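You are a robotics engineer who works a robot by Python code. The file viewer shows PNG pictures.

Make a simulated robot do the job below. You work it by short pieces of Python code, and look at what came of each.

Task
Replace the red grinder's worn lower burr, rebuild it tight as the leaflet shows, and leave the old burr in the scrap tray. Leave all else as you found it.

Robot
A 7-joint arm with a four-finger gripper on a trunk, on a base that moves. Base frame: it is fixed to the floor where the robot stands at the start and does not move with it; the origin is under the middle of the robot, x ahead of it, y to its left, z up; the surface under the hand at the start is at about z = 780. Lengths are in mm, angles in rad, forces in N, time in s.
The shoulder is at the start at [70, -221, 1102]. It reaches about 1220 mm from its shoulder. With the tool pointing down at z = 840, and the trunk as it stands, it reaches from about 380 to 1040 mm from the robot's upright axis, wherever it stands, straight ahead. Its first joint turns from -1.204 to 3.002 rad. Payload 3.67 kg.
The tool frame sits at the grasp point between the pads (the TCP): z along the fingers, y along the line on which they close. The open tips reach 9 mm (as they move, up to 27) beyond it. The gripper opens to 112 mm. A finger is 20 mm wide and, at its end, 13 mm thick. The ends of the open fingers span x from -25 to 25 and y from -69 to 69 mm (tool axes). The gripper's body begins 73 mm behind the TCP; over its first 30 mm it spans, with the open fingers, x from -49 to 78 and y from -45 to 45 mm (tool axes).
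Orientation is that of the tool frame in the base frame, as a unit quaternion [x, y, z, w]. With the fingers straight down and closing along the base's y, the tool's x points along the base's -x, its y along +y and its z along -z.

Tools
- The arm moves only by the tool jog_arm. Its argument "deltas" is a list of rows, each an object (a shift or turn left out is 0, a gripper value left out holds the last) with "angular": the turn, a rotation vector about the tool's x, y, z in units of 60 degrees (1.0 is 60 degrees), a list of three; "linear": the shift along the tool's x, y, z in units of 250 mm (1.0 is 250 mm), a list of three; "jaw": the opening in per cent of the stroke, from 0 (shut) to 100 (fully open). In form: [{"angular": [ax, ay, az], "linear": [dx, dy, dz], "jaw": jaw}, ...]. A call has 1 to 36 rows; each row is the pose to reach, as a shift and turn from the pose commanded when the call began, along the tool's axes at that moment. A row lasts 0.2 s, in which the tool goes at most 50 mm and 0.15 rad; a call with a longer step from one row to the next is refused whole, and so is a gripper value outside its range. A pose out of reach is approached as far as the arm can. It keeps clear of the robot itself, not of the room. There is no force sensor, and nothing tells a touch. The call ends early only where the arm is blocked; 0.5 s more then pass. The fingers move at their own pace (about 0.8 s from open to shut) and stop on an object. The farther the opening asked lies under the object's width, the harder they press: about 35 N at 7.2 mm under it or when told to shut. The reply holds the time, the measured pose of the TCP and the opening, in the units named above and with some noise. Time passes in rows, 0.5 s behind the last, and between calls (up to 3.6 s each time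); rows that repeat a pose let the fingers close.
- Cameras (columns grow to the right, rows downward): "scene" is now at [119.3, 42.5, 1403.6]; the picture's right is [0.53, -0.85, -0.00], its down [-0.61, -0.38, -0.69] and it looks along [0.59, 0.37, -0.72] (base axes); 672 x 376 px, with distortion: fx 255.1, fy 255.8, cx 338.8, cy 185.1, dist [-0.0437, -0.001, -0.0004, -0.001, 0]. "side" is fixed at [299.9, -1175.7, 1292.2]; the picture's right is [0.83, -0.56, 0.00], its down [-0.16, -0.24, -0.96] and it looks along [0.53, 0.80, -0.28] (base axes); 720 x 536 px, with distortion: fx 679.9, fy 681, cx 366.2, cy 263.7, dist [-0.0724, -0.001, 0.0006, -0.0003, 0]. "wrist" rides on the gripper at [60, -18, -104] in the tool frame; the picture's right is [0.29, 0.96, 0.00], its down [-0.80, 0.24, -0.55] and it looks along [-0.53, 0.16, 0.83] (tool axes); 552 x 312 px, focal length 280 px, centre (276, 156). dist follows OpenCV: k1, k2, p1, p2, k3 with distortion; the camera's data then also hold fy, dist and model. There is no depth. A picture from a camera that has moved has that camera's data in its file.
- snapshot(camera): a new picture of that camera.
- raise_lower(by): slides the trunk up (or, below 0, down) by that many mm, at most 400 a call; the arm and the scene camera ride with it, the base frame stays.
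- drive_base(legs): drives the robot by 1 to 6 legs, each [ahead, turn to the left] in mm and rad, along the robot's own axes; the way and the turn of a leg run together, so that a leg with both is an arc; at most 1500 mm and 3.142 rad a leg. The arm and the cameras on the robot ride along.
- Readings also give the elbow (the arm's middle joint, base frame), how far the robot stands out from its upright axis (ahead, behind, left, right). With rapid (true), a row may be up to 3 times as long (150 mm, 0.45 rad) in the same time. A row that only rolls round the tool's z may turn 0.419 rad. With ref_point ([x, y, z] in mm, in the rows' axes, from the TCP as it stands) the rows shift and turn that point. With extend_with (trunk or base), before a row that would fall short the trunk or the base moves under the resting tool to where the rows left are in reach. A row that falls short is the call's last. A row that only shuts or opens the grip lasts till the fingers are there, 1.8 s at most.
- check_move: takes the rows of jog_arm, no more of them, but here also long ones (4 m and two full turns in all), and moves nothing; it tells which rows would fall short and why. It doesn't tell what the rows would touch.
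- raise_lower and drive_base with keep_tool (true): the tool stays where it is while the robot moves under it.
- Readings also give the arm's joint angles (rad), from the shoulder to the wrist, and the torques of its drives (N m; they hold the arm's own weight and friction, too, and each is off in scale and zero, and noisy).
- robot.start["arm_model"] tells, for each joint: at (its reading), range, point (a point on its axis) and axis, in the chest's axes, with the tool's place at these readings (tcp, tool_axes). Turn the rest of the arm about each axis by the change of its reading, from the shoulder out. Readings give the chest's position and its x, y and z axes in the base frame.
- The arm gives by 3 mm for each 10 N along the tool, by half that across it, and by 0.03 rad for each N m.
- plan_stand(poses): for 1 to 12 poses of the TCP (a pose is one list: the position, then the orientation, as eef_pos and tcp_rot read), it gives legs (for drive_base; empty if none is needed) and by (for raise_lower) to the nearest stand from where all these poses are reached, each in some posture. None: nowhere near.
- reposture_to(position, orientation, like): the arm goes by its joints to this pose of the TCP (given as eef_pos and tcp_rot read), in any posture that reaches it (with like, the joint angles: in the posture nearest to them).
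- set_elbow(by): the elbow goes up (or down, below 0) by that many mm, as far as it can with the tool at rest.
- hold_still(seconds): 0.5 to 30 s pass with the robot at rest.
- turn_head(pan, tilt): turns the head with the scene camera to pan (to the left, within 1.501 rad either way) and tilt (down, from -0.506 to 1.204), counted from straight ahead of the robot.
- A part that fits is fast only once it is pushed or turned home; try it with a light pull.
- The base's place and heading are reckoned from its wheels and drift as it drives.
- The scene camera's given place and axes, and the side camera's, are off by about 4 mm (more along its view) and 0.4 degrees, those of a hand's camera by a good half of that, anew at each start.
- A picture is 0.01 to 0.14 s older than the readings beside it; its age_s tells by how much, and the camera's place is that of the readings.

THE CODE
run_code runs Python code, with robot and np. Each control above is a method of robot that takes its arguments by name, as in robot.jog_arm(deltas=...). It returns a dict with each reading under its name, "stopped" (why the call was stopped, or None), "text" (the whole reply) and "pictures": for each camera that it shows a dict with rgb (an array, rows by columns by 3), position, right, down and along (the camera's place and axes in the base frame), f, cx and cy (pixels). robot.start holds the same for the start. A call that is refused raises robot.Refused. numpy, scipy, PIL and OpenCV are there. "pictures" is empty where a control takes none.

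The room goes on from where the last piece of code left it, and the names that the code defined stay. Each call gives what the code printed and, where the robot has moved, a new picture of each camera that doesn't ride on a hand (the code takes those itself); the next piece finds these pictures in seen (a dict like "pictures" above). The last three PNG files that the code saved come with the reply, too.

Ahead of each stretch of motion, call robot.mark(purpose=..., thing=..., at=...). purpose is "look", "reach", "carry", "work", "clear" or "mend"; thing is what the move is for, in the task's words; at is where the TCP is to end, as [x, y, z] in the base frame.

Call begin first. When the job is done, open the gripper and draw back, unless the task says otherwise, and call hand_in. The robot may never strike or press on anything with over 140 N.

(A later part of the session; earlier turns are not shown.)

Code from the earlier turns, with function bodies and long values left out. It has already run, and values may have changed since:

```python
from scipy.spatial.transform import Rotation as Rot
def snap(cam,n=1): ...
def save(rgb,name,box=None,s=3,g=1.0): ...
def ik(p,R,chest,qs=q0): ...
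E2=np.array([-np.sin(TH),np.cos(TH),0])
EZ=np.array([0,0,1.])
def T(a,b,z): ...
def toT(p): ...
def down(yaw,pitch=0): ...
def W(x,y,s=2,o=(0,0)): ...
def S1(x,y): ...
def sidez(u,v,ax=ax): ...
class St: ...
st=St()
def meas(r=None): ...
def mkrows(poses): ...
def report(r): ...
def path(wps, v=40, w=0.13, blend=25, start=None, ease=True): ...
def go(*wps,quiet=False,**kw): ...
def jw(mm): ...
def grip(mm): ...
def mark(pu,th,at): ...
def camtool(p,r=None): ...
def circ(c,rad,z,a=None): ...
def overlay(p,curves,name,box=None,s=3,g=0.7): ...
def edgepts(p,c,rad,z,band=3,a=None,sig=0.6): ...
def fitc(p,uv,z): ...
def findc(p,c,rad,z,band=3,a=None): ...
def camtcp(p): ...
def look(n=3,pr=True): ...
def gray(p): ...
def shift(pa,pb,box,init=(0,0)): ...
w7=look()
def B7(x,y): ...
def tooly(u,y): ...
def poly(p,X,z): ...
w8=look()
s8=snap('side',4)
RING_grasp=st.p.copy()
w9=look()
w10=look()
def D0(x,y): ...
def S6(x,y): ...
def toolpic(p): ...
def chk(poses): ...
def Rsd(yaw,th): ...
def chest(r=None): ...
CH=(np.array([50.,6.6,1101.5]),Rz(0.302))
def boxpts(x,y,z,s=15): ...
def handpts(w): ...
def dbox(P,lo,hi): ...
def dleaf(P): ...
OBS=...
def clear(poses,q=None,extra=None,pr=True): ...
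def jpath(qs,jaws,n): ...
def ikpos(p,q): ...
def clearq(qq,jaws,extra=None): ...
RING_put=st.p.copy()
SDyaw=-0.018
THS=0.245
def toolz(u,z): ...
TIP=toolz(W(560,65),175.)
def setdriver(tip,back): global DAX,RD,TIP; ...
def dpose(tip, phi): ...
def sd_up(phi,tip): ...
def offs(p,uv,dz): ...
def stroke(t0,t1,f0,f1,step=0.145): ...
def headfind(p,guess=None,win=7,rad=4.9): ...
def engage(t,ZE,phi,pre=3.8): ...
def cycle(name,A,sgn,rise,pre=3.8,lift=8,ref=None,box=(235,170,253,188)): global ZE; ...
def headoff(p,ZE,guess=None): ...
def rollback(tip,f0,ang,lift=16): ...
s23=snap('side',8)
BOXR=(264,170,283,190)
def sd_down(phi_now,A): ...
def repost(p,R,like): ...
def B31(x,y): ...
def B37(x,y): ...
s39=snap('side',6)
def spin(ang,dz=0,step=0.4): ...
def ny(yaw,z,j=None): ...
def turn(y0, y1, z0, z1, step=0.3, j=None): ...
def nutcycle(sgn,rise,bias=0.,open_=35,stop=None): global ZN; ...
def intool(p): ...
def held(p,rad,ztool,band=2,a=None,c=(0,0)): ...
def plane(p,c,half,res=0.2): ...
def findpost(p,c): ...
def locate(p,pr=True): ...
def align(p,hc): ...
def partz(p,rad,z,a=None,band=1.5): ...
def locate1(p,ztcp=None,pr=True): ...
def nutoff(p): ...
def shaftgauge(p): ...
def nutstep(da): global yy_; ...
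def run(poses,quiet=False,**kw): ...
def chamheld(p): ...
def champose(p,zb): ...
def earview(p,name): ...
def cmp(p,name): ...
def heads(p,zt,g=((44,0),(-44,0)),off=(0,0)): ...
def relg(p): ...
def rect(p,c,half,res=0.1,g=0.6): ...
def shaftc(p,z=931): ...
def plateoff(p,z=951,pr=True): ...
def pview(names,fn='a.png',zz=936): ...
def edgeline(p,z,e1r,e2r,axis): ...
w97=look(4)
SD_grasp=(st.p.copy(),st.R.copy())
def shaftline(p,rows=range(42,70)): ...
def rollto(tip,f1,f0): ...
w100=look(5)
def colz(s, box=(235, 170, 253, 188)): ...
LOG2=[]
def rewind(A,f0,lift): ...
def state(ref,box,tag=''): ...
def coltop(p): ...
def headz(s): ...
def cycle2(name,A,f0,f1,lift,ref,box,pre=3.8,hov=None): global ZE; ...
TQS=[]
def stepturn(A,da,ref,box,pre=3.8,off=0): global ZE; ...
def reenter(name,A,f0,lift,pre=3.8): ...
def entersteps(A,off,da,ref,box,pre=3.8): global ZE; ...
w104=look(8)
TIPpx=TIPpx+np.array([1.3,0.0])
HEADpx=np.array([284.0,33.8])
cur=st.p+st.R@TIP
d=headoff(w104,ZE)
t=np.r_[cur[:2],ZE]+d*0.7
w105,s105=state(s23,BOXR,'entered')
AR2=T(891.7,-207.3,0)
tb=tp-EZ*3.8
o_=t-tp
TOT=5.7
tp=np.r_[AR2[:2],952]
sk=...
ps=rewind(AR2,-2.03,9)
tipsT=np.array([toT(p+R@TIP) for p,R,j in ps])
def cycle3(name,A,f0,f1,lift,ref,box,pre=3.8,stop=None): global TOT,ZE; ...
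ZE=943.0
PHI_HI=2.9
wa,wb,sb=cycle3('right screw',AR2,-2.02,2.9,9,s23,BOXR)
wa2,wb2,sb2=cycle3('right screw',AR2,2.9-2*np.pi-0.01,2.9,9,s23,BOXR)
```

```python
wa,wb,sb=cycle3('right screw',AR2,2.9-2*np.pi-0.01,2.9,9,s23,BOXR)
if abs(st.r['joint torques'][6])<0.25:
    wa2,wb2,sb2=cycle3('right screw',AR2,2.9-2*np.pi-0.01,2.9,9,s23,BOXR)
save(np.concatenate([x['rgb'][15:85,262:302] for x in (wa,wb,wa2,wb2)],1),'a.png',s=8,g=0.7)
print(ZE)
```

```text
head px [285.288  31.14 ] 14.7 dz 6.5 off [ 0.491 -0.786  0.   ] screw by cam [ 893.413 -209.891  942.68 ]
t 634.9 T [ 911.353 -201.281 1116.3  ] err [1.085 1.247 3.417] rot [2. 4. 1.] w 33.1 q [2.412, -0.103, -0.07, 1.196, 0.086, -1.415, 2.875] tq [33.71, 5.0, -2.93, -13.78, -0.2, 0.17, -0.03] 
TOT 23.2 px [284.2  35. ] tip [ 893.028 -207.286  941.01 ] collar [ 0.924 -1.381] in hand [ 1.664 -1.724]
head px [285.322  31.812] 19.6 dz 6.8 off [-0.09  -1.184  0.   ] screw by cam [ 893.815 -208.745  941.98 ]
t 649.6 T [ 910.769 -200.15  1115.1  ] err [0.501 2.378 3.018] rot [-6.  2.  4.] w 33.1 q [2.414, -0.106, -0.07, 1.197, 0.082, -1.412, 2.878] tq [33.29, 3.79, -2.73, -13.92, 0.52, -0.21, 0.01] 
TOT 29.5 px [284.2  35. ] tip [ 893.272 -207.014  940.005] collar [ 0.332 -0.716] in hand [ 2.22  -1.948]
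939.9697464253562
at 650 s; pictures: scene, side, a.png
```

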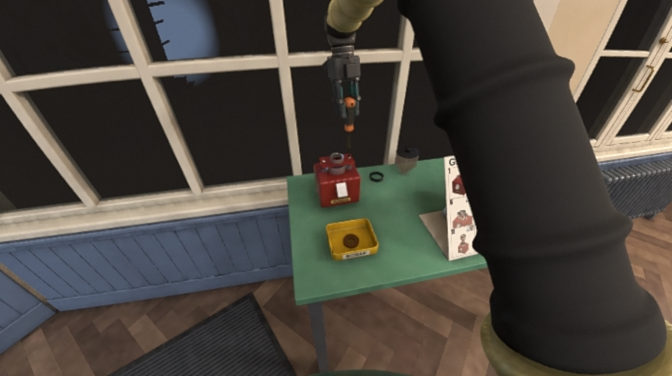

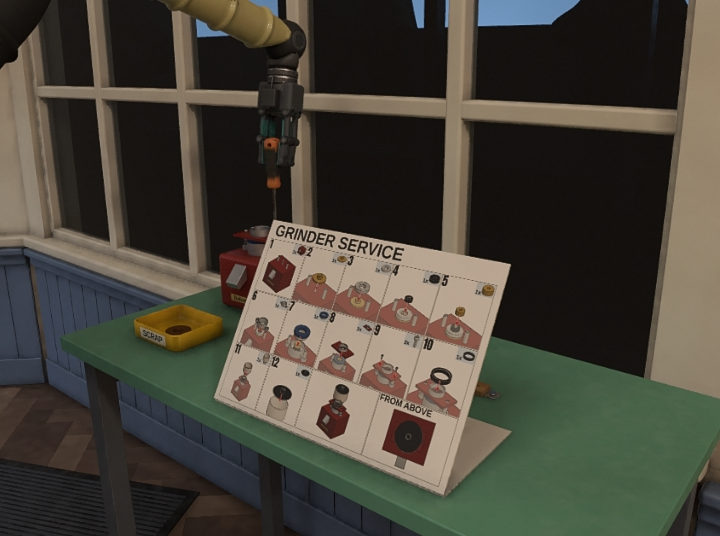

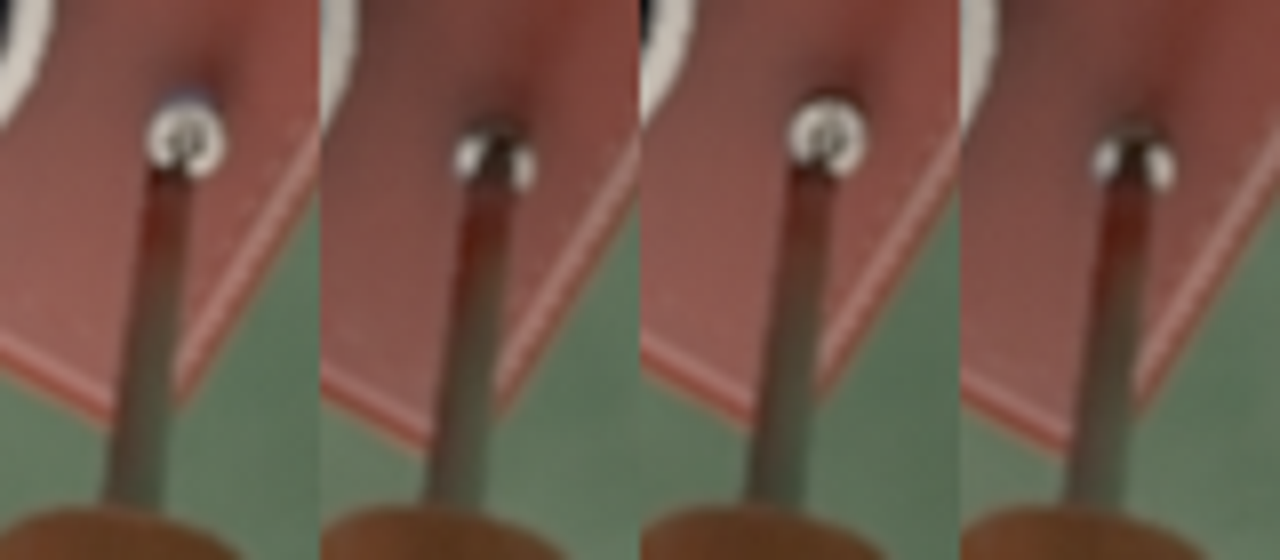

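```python
f0=2.9-2*np.pi-0.01
wa,wb,sb=cycle3('right screw',AR2,f0,f0+2.2,9,s23,BOXR)
def tqest():
    m,Rm=meas();lag=Rot.from_matrix(Rm@st.R.T).as_rotvec()[2]
    return 0.7*(st.r['joint torques'][6]+0.06)+0.3*lag/0.03
te=tqest();print(te)
while te<0.98 and st.phi<2.85:
    da=1.7 if te<0.18 else max(0.25,0.9*(1.08-te)/0.47)
    da=min(da,2.9-st.phi)
    tq,lag=stepturn(AR2,da,s23,BOXR);TOT+=da;te=0.7*(tq+0.06)+0.3*lag/0.03
    b=shift(s39,TQS[-1][4],(217,252,250,300))*2.1;print('  est',round(te,2),'TOT',round(TOT,1),'body',b)
    if abs(b[0])>0.3: break
```

```text
head px [282.684  32.058] 18.1 dz 6.2 off [-1.39   0.879  0.   ] screw by cam [ 893.295 -208.642  941.173]
t 658.6 T [ 885.463 -224.508 1116.   ] err [0.653 0.683 4.199] rot [ 8. -5.  0.] w 33.1 q [2.316, 0.614, 0.846, 1.492, -0.85, -1.248, -0.618] tq [29.19, -13.37, 13.77, -7.13, -0.05, -0.5, 0.01] 
TOT 31.7 px [285.4  31.6] tip [ 893.573 -205.634  940.62 ] collar [1.705 0.788] in hand [ 2.29  -0.826]
0.051310209820896395
phi 0.51 tq7 0.39 tq56 [0.81, -0.19] lag 8 tipz 939.6 collar [-1.65  0.95] hole [ 1.15 -1.18] w 32.7 px [283.   32.6]
  est 0.39 TOT 33.4 body [ 0.016 -0.016]
phi 1.82 tq7 0.79 tq56 [0.68, -0.15] lag 30 tipz 940.1 collar [-1.05 -0.02] hole [ 1.94 -3.16] w 33.5 px [281.6  34.4]
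  est 0.9 TOT 34.7 body [-0.013 -0.046]
phi 2.17 tq7 1.14 tq56 [0.62, -0.03] lag 34 tipz 939.8 collar [-0.96 -0.03] hole [ 1.43 -2.77] w 33.5 px [281.6  34.6]
  est 1.18 TOT 35.1 body [-0.011 -0.037]
at 665 s; pictures: scene, side
```

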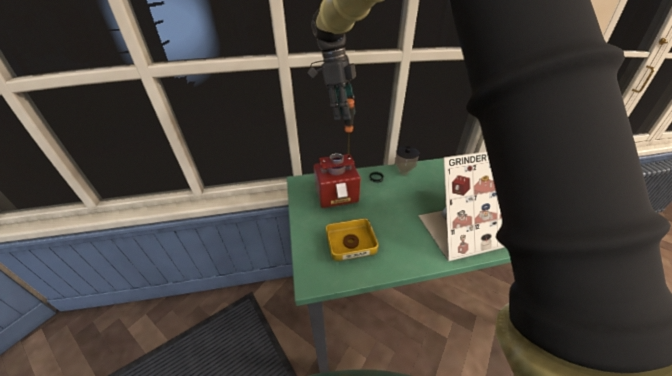

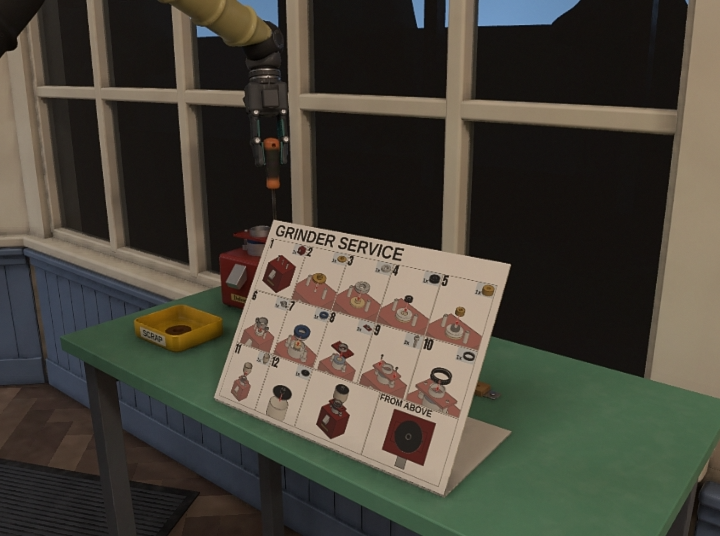

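```python
f1=st.phi
wps=[(*dpose(np.r_[AR2[:2],946],f1-0.03),None,7),(*dpose(np.r_[AR2[:2],985],f1),None,25),
     (T(850,-238,1165),Rot.from_rotvec(-0.2*E2).as_matrix()@dpose(AR2,2.3)[1],None),
     (T(745,-280,1110),Rsd(0.55,0.7),None),(T(690,-338,945),Rsd(-0.015,0.30),None),
     (SD_grasp[0]+EZ*30,SD_grasp[1],None,30),(SD_grasp[0]+EZ*5,None,None,15),(SD_grasp[0]+EZ*0.5,None,None,6)]
ps=path(wps,w=0.138);print(len(ps))
DRV2=np.array([TIP-DAX*k for k in np.arange(0,200,10)])
qs=clear(ps[4:],extra=DRV2);print(qs[::3])
print(np.array([toT(p+R@TIP) for p,R,j in ps]))
chk(ps)
```

```text
24
{'leaf': 12, 'table': 4, 'body': 65, 'top': 29, 'hopper': 88, 'tray': 77, 'ikerr': 0} q end [ 2.175  0.865  0.102  2.373 -0.447  1.327  2.484]
[[ 2.626  0.003  0.085  1.458 -0.202 -1.171  2.42 ]
 [ 2.805  0.172  0.074  1.796 -0.127 -0.727  2.471]
 [ 2.918  0.442  0.068  2.073 -0.088 -0.295  2.437]
 [ 2.92   0.643 -0.002  2.332 -0.097  0.274  2.41 ]
 [ 2.637  0.775  0.02   2.492 -0.148  1.018  2.422]
 [ 2.349  0.856  0.059  2.438 -0.352  1.253  2.456]
 [ 2.183  0.865  0.099  2.376 -0.444  1.324  2.483]]
[[ 891.699 -207.301  938.408]
 [ 891.699 -207.301  947.012]
 [ 891.699 -207.302  967.968]
 [ 888.098 -215.431  984.459]
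 [ 877.771 -239.689  987.993]
 [ 872.87  -246.71   986.634]
 [ 873.531 -236.694  982.531]
 [ 874.172 -227.571  981.404]
 [ 874.472 -219.847  983.085]
 [ 874.155 -213.469  987.463]
 [ 872.931 -208.842  994.298]
 [ 870.618 -206.394 1003.012]
 [ 871.576 -218.758  996.167]
 [ 874.369 -243.989  975.43 ]
 [ 874.569 -270.91   955.327]
 [ 872.036 -298.629  936.04 ]
 [ 866.56  -327.805  916.483]
 [ 862.876 -345.715  893.403]
 [ 862.835 -352.81   867.135]
 [ 862.767 -359.857  840.862]
 [ 862.68  -365.599  817.004]
 [ 862.663 -366.552  800.583]
 [ 862.663 -366.552  789.16 ]
 [ 862.663 -366.552  786.41 ]]
every row is in reach
at 665 s; pictures: scene, side
```

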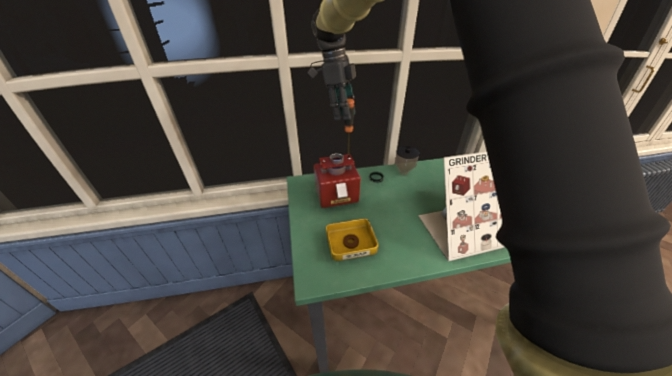

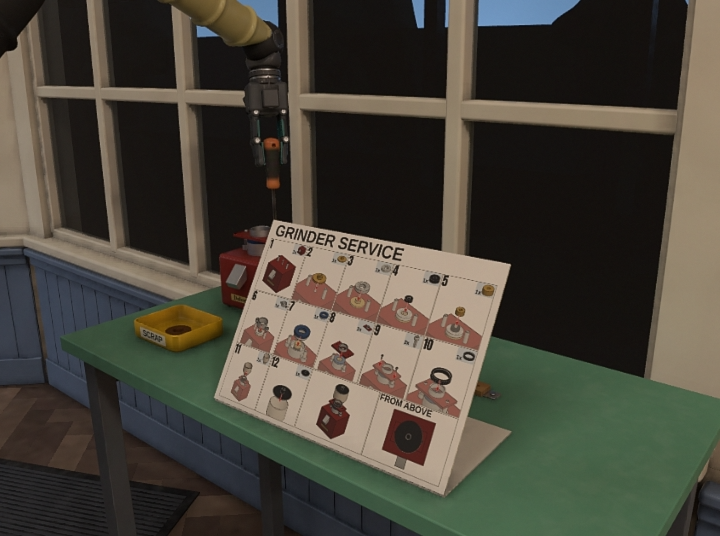

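```python
mark('carry','screwdriver',SD_grasp[0])
run(ps[:19])
q=np.array(st.r['joint angles']);clear(ps[19:],extra=None)
if q[5]>0.5 and abs(q[4])<1.0 and q[1]<1.4:
    run(ps[19:])
    w106=look(4)
    save(np.concatenate([w97['rgb'][0:280,190:360],w106['rgb'][0:280,190:360]],1),'a.png',s=3.5,g=0.7)
```

```text
t 669.8 T [ 688.183 -350.9    901.8  ] err [-0.938 -2.128  1.205] rot [-3.  4.  3.] w 32.8 q [2.44, 0.845, 0.047, 2.468, -0.281, 1.201, 2.431] tq [21.78, -24.07, 13.82, 0.53, -1.22, 1.06, -0.04] 
{'leaf': 12, 'table': 4, 'body': 124, 'top': 179, 'hopper': 212, 'tray': 77, 'ikerr': 0} q end [ 2.173  0.873  0.107  2.373 -0.447  1.323  2.476]
t 671.3 T [ 687.651 -363.747  813.6  ] err [-0.349 -1.247 -0.9  ] rot [-0.  4.  1.] w 32.8 q [2.176, 0.878, 0.108, 2.374, -0.445, 1.314, 2.468] tq [23.5, -17.99, 12.93, 2.76, -1.3, 1.12, -0.08] 
cam-tcp [ 689.424 -365.734  813.42 ] vs cmd [ 1.424 -3.234 -1.08 ] rot [1.4 4.2 0.9]
at 671 s; pictures: scene, side, a.png
```

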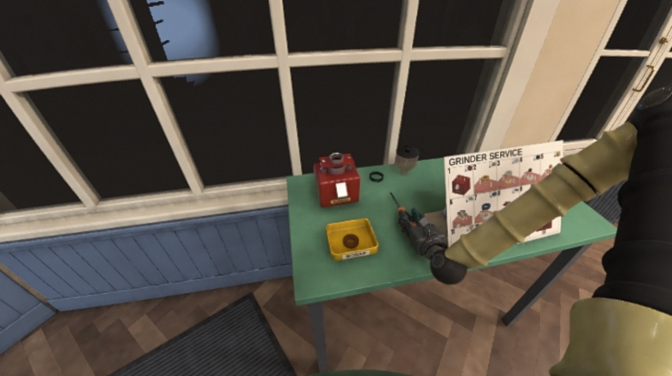

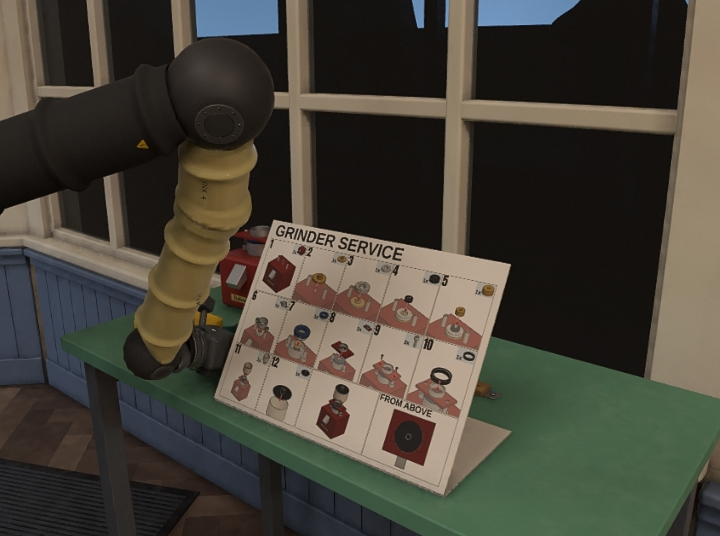

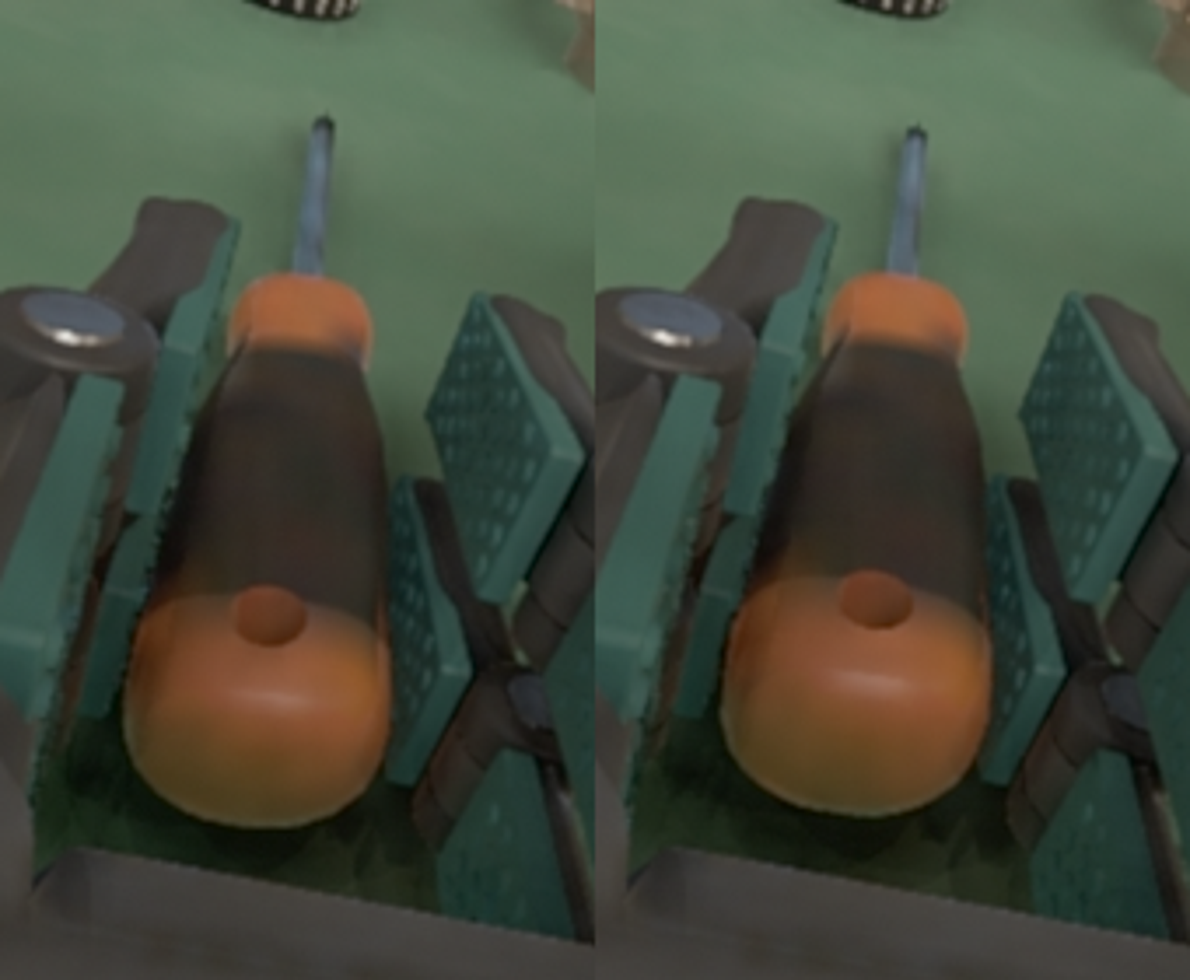

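```python
mark('clear','screwdriver',T(700,-325,897))
run([(st.p,st.R,jw(36)),(st.p,st.R,jw(54))])
OBS['driver']=((655,-382,780),(865,-345,815))
up=path([(st.p+EZ*25,None,None,20),(T(690,-355,862),Rsd(SDyaw,THS+0.06),None),(T(700,-322,897),Rsd(SDyaw,0.70),None)],ease=True)
qs=clear(up);qa2=qs[-1]
qr,e=ik(T(965,-345,880),down(0),CH,np.array([2.2,0.3,0.2,1.3,-0.5,-1.0,0.4]));print(qr,e)
qm2=ikpos(T(850,-308,965),(qa2+qr)/2);print(qm2)
clearq([qa2,qm2,qr],[jw(54),jw(64),jw(72)])
jp=jpath([qa2,qm2,qr],[jw(54),jw(64),jw(72)],0);print(len(up),len(jp))
print(np.array([np.r_[toT(x[0]),toT(x[1][:,2])] for x in jp]))
for nm in ['w7','w8','w9','w10']: print(nm,toT(camtcp(globals()[nm])[0]))
save(np.concatenate([x['rgb'][0:240,170:400] for x in (w7,w8,w10)],1),'a.png',s=2.6,g=0.7)
save(w9['rgb'],'b.png',s=2,g=0.7)
```

```text
t 672.6 T [ 687.464 -364.002  813.5  ] err [-0.536 -1.502 -1.   ] rot [ 1.  1. -1.] w 53.9 q [2.176, 0.881, 0.106, 2.374, -0.447, 1.316, 2.468] tq [23.51, -18.25, 12.58, 2.77, -1.26, 1.08, -0.05] 
{'leaf': 12, 'table': 10, 'body': 77, 'top': 139, 'hopper': 202, 'tray': 63, 'driver': -12, 'ikerr': 0} q end [2.581 0.588 0.056 2.412 0.208 0.739 2.417]
[ 2.143  0.345  0.294  1.247 -0.525 -0.988  0.174] 0.0003086561782421794
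[ 2.55   0.634  0.175  1.933 -0.158 -0.124  1.296]
{'leaf': 18, 'table': 73, 'body': 22, 'top': 48, 'hopper': 18, 'tray': 62, 'driver': 45}
7 24
[[ 718.823 -314.855  902.716    0.763    0.044   -0.645]
 [ 736.214 -308.798  909.219    0.757    0.098   -0.646]
 [ 752.273 -303.88   916.24     0.747    0.149   -0.648]
 [ 767.109 -300.137  923.533    0.735    0.194   -0.65 ]
 [ 780.836 -297.588  930.869    0.719    0.236   -0.654]
 [ 793.574 -296.239  938.035    0.701    0.272   -0.659]
 [ 805.446 -296.079  944.828    0.68     0.304   -0.667]
 [ 816.577 -297.083  951.049    0.657    0.331   -0.678]
 [ 827.096 -299.205  956.499    0.631    0.352   -0.691]
 [ 837.139 -302.37   960.97     0.604    0.368   -0.707]
 [ 846.844 -306.468  964.232    0.574    0.378   -0.726]
 [ 856.353 -311.336  966.035    0.541    0.382   -0.749]
 [ 865.767 -316.781  966.261    0.507    0.38    -0.774]
 [ 875.142 -322.592  964.906    0.47     0.371   -0.801]
 [ 884.517 -328.525  961.994    0.43     0.356   -0.829]
 [ 893.91  -334.315  957.567    0.389    0.336   -0.858]
 [ 903.32  -339.679  951.692    0.345    0.309   -0.886]
 [ 912.723 -344.333  944.452    0.299    0.277   -0.913]
 [ 922.074 -348.001  935.954    0.251    0.24    -0.938]
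 [ 931.307 -350.441  926.321    0.202    0.198   -0.959]
 [ 940.331 -351.455  915.706    0.151    0.153   -0.977]
 [ 949.039 -350.909  904.291    0.101    0.104   -0.989]
 [ 957.306 -348.747  892.297    0.05     0.053   -0.997]
 [ 965.    -345.     880.       0.      -0.      -1.   ]]
w7 [ 891.111 -163.024  994.574]
w8 [ 891.968 -163.245  967.804]
w9 [ 892.214 -162.726  972.995]
w10 [ 964.334 -345.031  809.26 ]
at 673 s; pictures: scene, side, a.png, b.png
```

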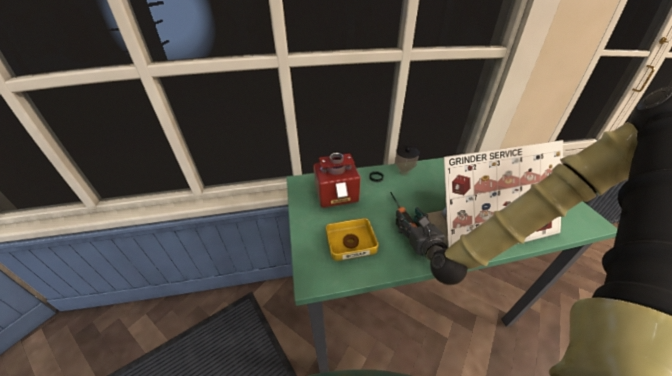

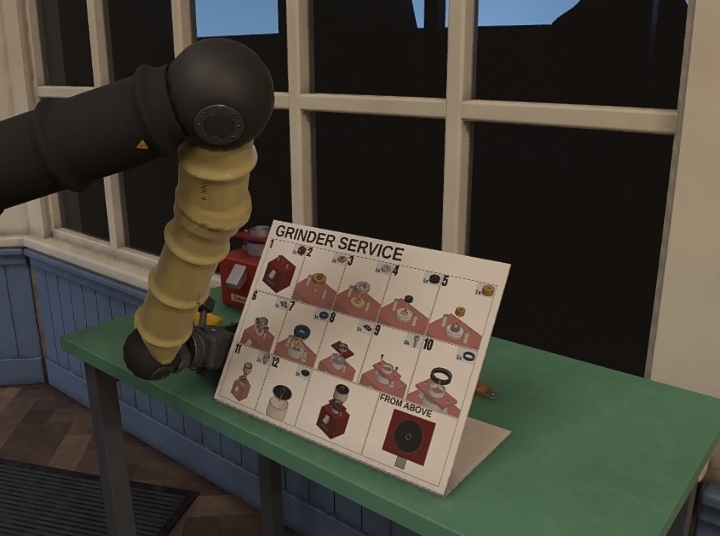

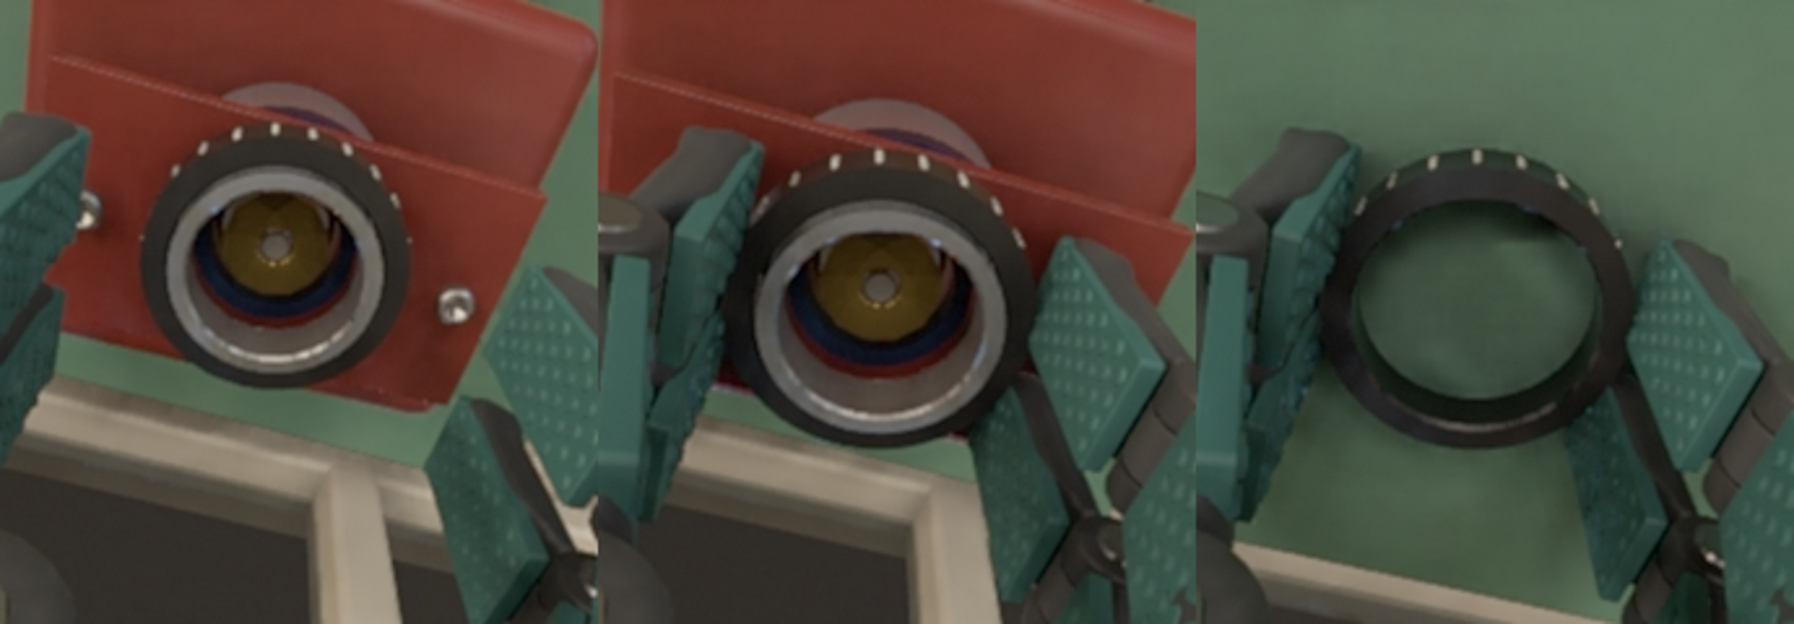

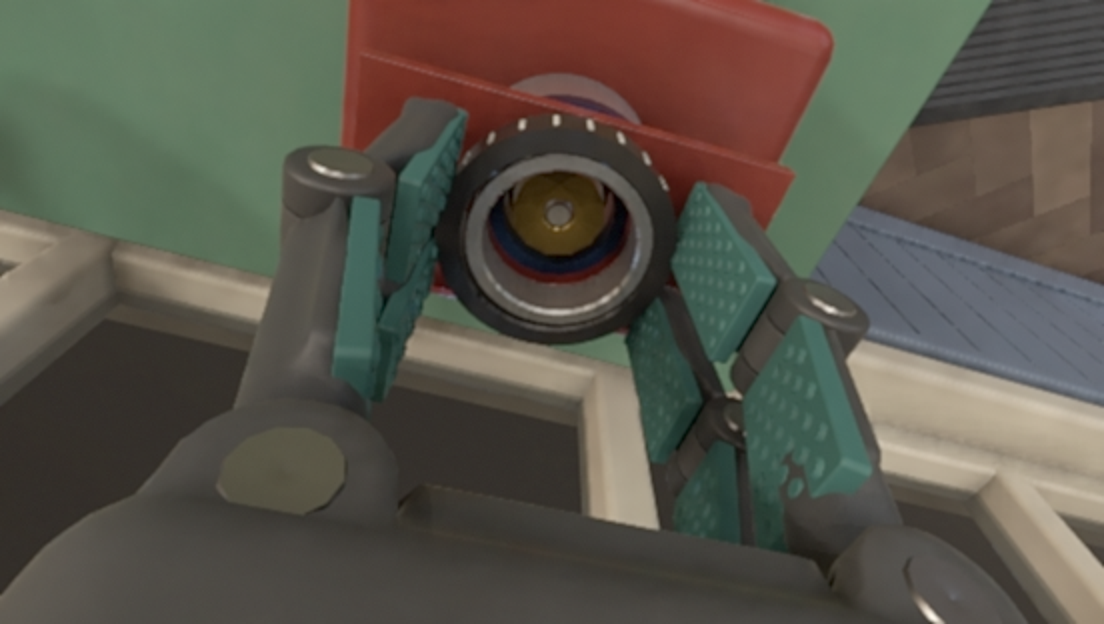

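```python
qr,e=ik(T(965,-345,900),down(0),CH,qr)
best=None
qmid=(qa2+qr)/2;qmid[1]-=0.12
qm2=ikpos(T(845,-290,1000),qmid)
clearq([qa2,qm2,qr],[jw(54),jw(64),jw(72)])
jp=jpath([qa2,qm2,qr],[jw(54),jw(64),jw(72)],0)
jp[-1]=(T(965,-345,900),down(0),jw(72))
ps=up[:-1]+[(T(700,-322,897),Rsd(SDyaw,0.70),jw(54))]+jp+[(T(965,-345,z),down(0),jw(72)) for z in (878,858,848)]
print(len(ps),max(Rot.from_matrix(a[1].T@b[1]).magnitude() for a,b in zip(ps[:-1],ps[1:])),max(np.linalg.norm(a[0]-b[0]) for a,b in zip(ps[:-1],ps[1:])))
clear(ps[4:])
r=chk(ps[:36])
```

```text
{'leaf': 30, 'table': 80, 'body': 32, 'top': 45, 'hopper': 28, 'tray': 63, 'driver': 45}
34 0.13368105251793413 23.846324857735496
{'leaf': 30, 'table': 41, 'body': 32, 'top': 45, 'hopper': 22, 'tray': 63, 'driver': 33, 'ikerr': 0} q end [ 2.024  0.501  0.582  1.245 -0.867 -1.072  0.346]
every row is in reach
at 673 s; pictures: scene, side
```

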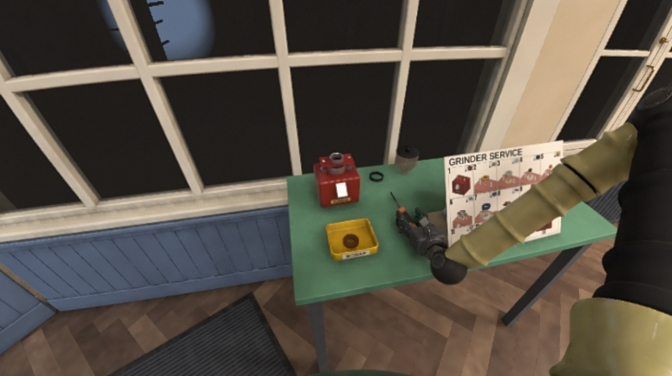

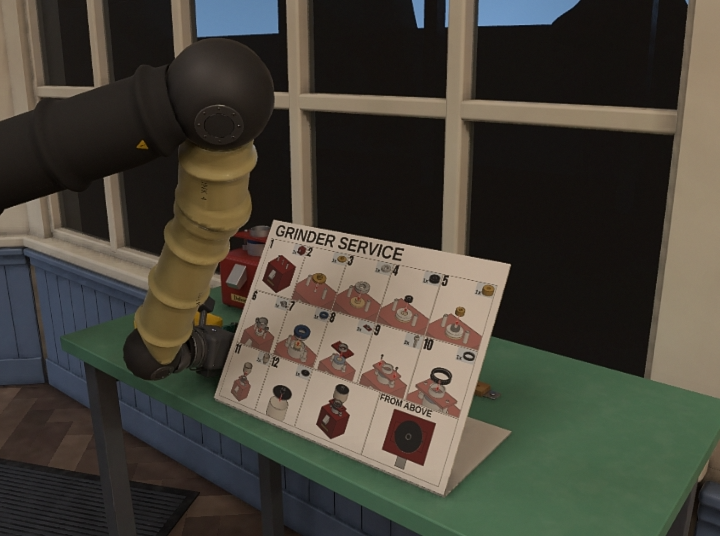

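```python
run(ps[:7],quiet=True) if False else None
mark('reach','black ring',RING_put)
run(ps[:-3])
print(st.r['elbow'])
w107=look(4)
save(w107['rgb'],'a.png',s=2,g=0.7)
a,R=camtcp(w107)
for z in (791,):
    c,rad,e=findc(w107,T(965.5,-345,0),29,z,3);print(toT(c),rad,e)
    c,rad,e=findc(w10,T(965.5,-345,0),29,z,3);print(toT(c),rad,e)
```

```text
t 679.9 T [ 966.505 -347.477  900.4  ] err [ 1.505 -2.477  0.4  ] rot [ 7.  3. -2.] w 72.0 q [2.077, 0.511, 0.6, 1.239, -0.857, -1.141, 0.337] tq [42.08, -9.75, 16.32, -12.22, 0.18, -0.09, -0.01] 
[654.5, -282.4, 1298.8]
cam-tcp [ 967.911 -347.144  899.234] vs cmd [ 2.911 -2.144 -0.766] rot [ 3.9  2.3 -1.9]
[ 965.324 -344.483  791.   ] 29.064923966523928 0.12463956530234022
[ 963.887 -345.396  791.   ] 29.081853644965967 0.17434228484643732
at 680 s; pictures: scene, side, a.png
```

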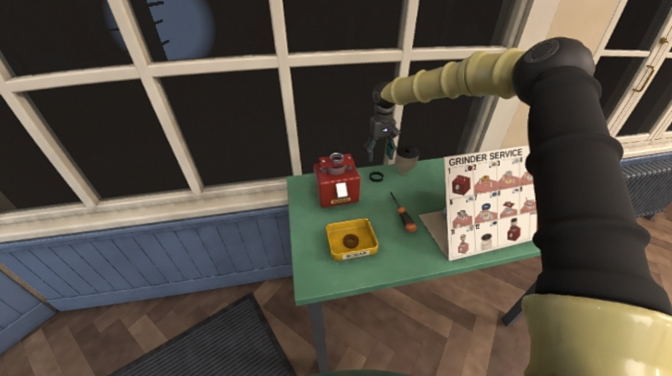

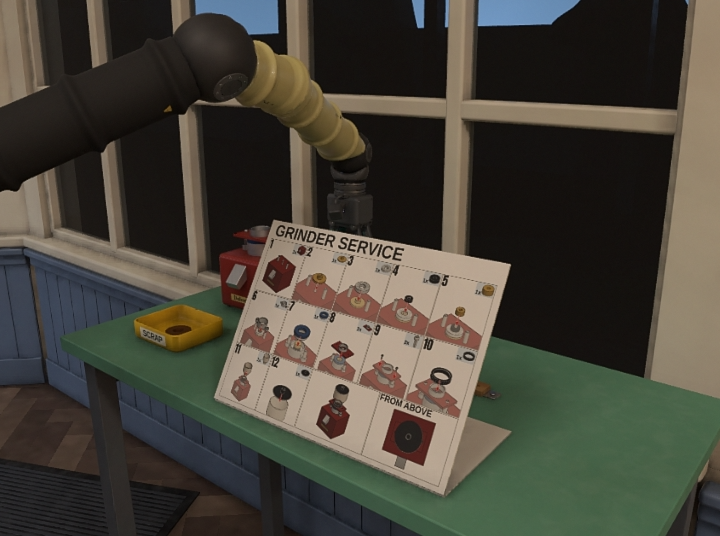

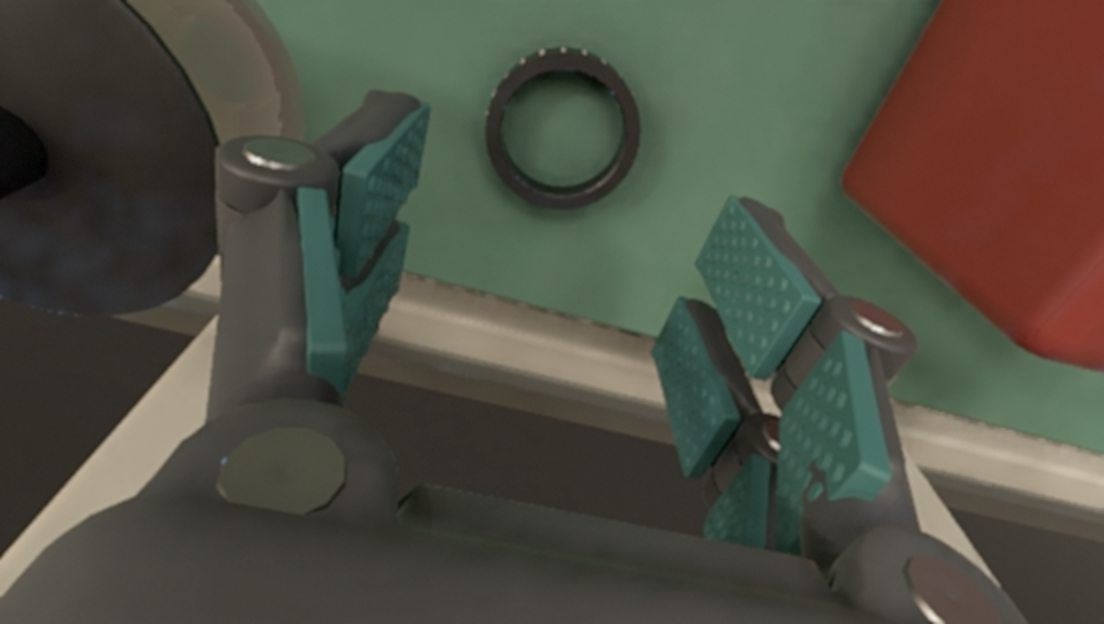

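```python
ps=path([(T(964.3,-344.6,830),None,None,32),(T(964.3,-344.6,810),None,None,14)]);clear(ps)
run(ps)
w108=look(4)
print(held(w108,29,18.3),held(w10,29,18.3),held(w8,29,18.3),held(w9,29,18.3))
```

```text
{'leaf': 71, 'table': 3, 'body': 51, 'top': 67, 'hopper': 22, 'tray': 194, 'driver': 71, 'ikerr': 0} q end [ 1.976  0.499  0.585  1.239 -0.885 -1.032  0.353]
t 681.9 T [ 965.178 -345.059  809.3  ] err [ 0.878 -0.459 -0.7  ] rot [ 7.  3. -4.] w 71.2 q [1.979, 0.499, 0.581, 1.239, -0.878, -1.031, 0.349] tq [43.44, -8.64, 15.03, -10.82, 0.06, -0.14, -0.13] 
cam-tcp [ 963.693 -344.818  808.333] vs cmd [-0.607 -0.218 -1.667] rot [ 4.3  2.5 -2. ]
(array([ 0.023, -0.081, 18.3  ]), np.float64(28.99), np.float64(0.07)) (array([ 0.443, -0.326, 18.3  ]), np.float64(29.07), np.float64(0.15)) (array([ 0.613, -0.18 , 18.3  ]), np.float64(28.99), np.float64(0.2)) (array([ 0.658, -0.138, 18.3  ]), np.float64(29.04), np.float64(0.18))
at 682 s; pictures: scene, side
```

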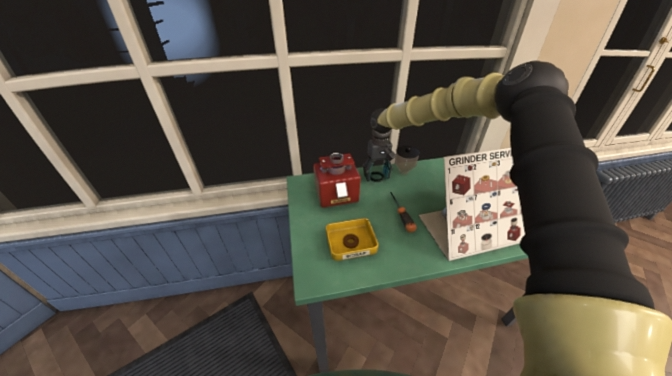

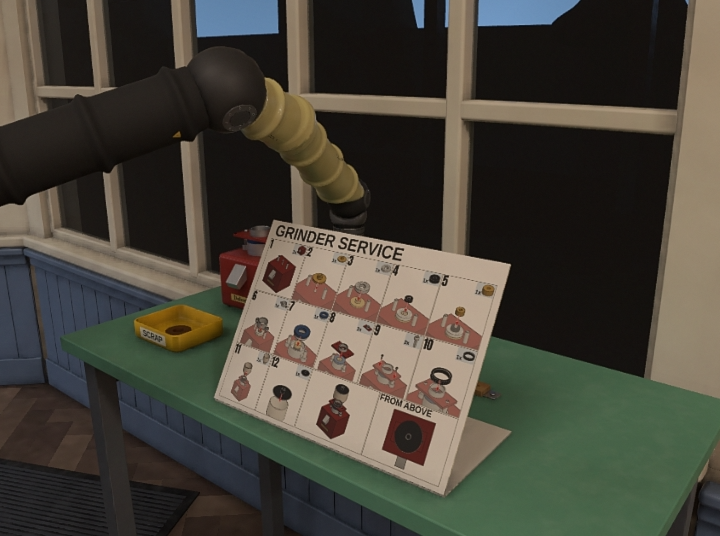

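```python
grip(50)
mark('carry','black ring',RING_grasp)
ps=path([(T(964.3,-344.6,835),None,None,20),(T(950,-325,975),None,None),(T(915,-235,1008),None,None),(T(891.5,-163.8,1003),None,None,30),(T(891.5,-163.8,986),None,None,14)])
clear(ps,extra=boxpts((-29,29),(-29,29),(18,30)))
run(ps)
w109=look(5)
def ringalign(p,zn=951):
    a,R=camtcp(p);hc,rr,e=held(p,29,18.3,1.5)
    c,rad,e2_=findc(p,T(892,-164,0),19.05,zn,2.5)
    z2=zn+(rad/19.05-1)*(p['position'][2]-zn)
    s,rs,es=shaftc(p)
    ctr=a+R@np.array([hc[0],hc[1],28])
    print('ring in hand',hc,rr,e,'neck',toT(c),round(rad,2),round(e2_,2),'shaft',toT(s),round(rs,2),'ring',toT(ctr),'neck-ring',toT(c-ctr)[:2],'shaft-ring',toT(s-ctr)[:2])
    return c-ctr,s-ctr
ringalign(w8);ringalign(w9);ringalign(w109)
overlay(w109,[circ(T(892,-164,0),19.05,951),circ(T(892,-164,0),23.1,951)],'a.png',(190,20,370,200),5)
```

```text
t 682.7 T [ 964.203 -345.483  809.5  ] err [-0.097 -0.883 -0.5  ] rot [-1.  4. -2.] w 56.9 q [1.977, 0.492, 0.578, 1.237, -0.88, -1.035, 0.353] tq [43.4, -6.86, 15.84, -11.63, 0.27, -0.23, -0.04] 
{'leaf': 76, 'table': 7, 'body': 56, 'top': 3, 'hopper': 33, 'tray': 190, 'driver': 70, 'ikerr': 0} q end [ 2.259  0.372  0.646  1.495 -0.803 -1.124  0.623]
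t 685.9 T [ 890.97  -162.863  985.4  ] err [-0.53   0.937 -0.6  ] rot [0. 2. 0.] w 56.9 q [2.251, 0.377, 0.66, 1.494, -0.815, -1.134, 0.632] tq [39.22, -4.84, 16.41, -11.99, 0.18, -0.08, -0.11] 
cam-tcp [ 891.525 -164.059  985.309] vs cmd [ 0.025 -0.259 -0.691] rot [-3.   3.9 -1.7]
ring in hand [ 0.618 -0.185 18.3  ] 28.99 0.2 neck [ 891.7   -163.197  951.   ] 18.86 0.12 shaft [ 892.314 -162.984  931.   ] 2.98 ring [ 891.362 -163.461  939.804] neck-ring [0.338 0.263] shaft-ring [0.952 0.476]
ring in hand [ 0.654 -0.145 18.3  ] 29.03 0.18 neck [ 892.286 -162.013  951.   ] 19.07 0.08 shaft [ 891.576 -162.906  931.   ] 3.2 ring [ 891.633 -162.815  944.993] neck-ring [0.653 0.802] shaft-ring [-0.057 -0.091]
ring in hand [ 0.165 -0.231 18.3  ] 29.03 0.1 neck [ 890.971 -165.161  951.   ] 18.9 0.14 shaft [ 892.32 -163.95  931.  ] 3.14 ring [ 891.251 -164.375  957.31 ] neck-ring [-0.28  -0.786] shaft-ring [1.069 0.425]
at 686 s; pictures: scene, side, a.png
```

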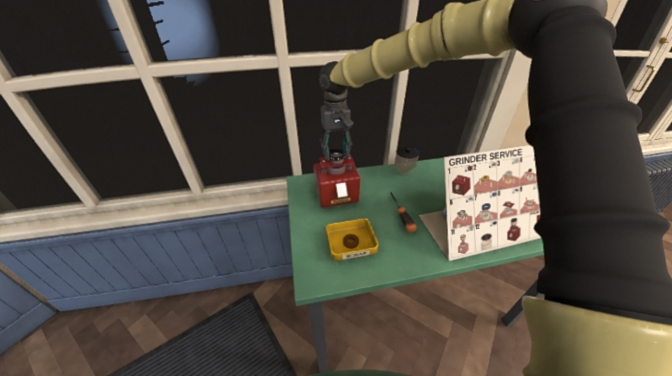

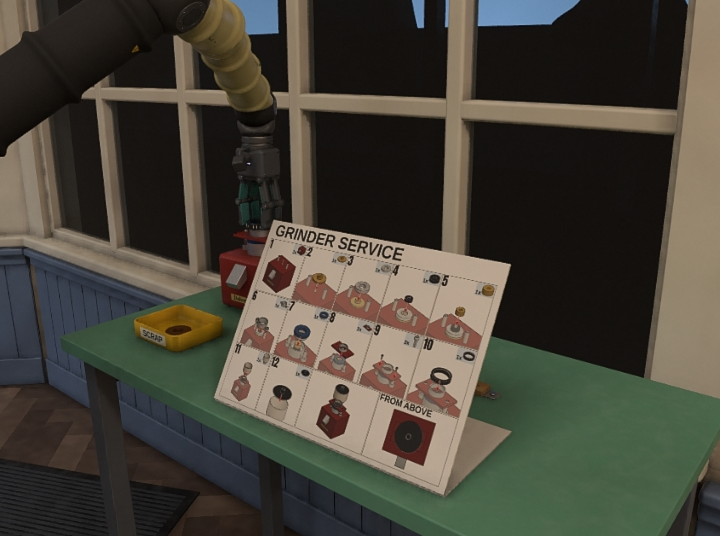

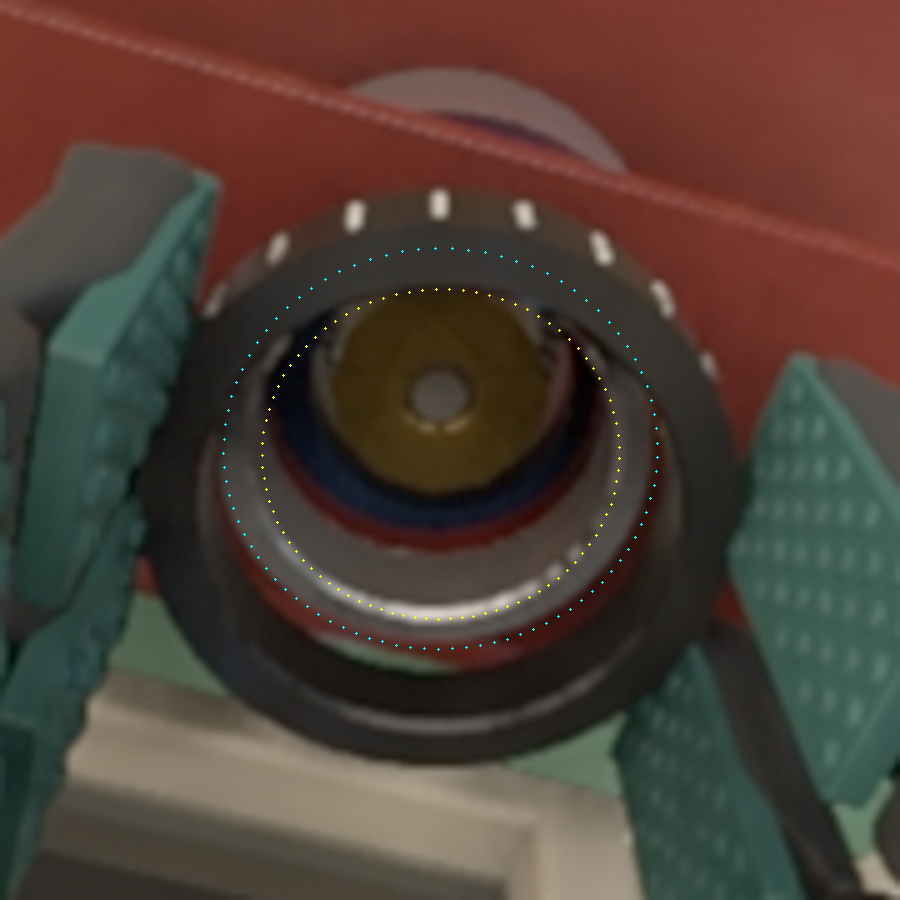

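```python
go((T(891.2,-164.5,979),None,None,7),(T(891.2,-164.5,966),None,None,6))
w110=look(5);s110=snap('side',8)
ringalign(w110)
save(np.concatenate([x['rgb'][0:240,170:400] for x in (w8,w110)],1),'a.png',s=3.5,g=0.7)
save(np.concatenate([x['rgb'][190:270,215:295] for x in (s8,s110)],1),'b.png',s=8,g=0.7)
```

```text
t 687.4 T [ 890.113 -162.589  968.3  ] err [-1.087  1.911  2.3  ] rot [0. 2. 0.] w 56.9 q [2.238, 0.372, 0.648, 1.501, -0.819, -1.108, 0.635] tq [36.12, -6.34, 15.56, -10.08, 0.68, 0.16, -0.16] 
cam-tcp [ 891.573 -163.095  967.846] vs cmd [0.373 1.405 1.846] rot [-2.9  3.3 -1.7]
ring in hand [ 0.231 -0.126 18.3  ] 29.15 0.31 neck [ 891.262 -164.075  951.   ] 18.9 0.12 shaft [ 891.502 -163.308  931.   ] 3.86 ring [ 891.249 -163.301  939.848] neck-ring [ 0.013 -0.775] shaft-ring [ 0.253 -0.007]
at 687 s; pictures: scene, side, a.png, b.png
```

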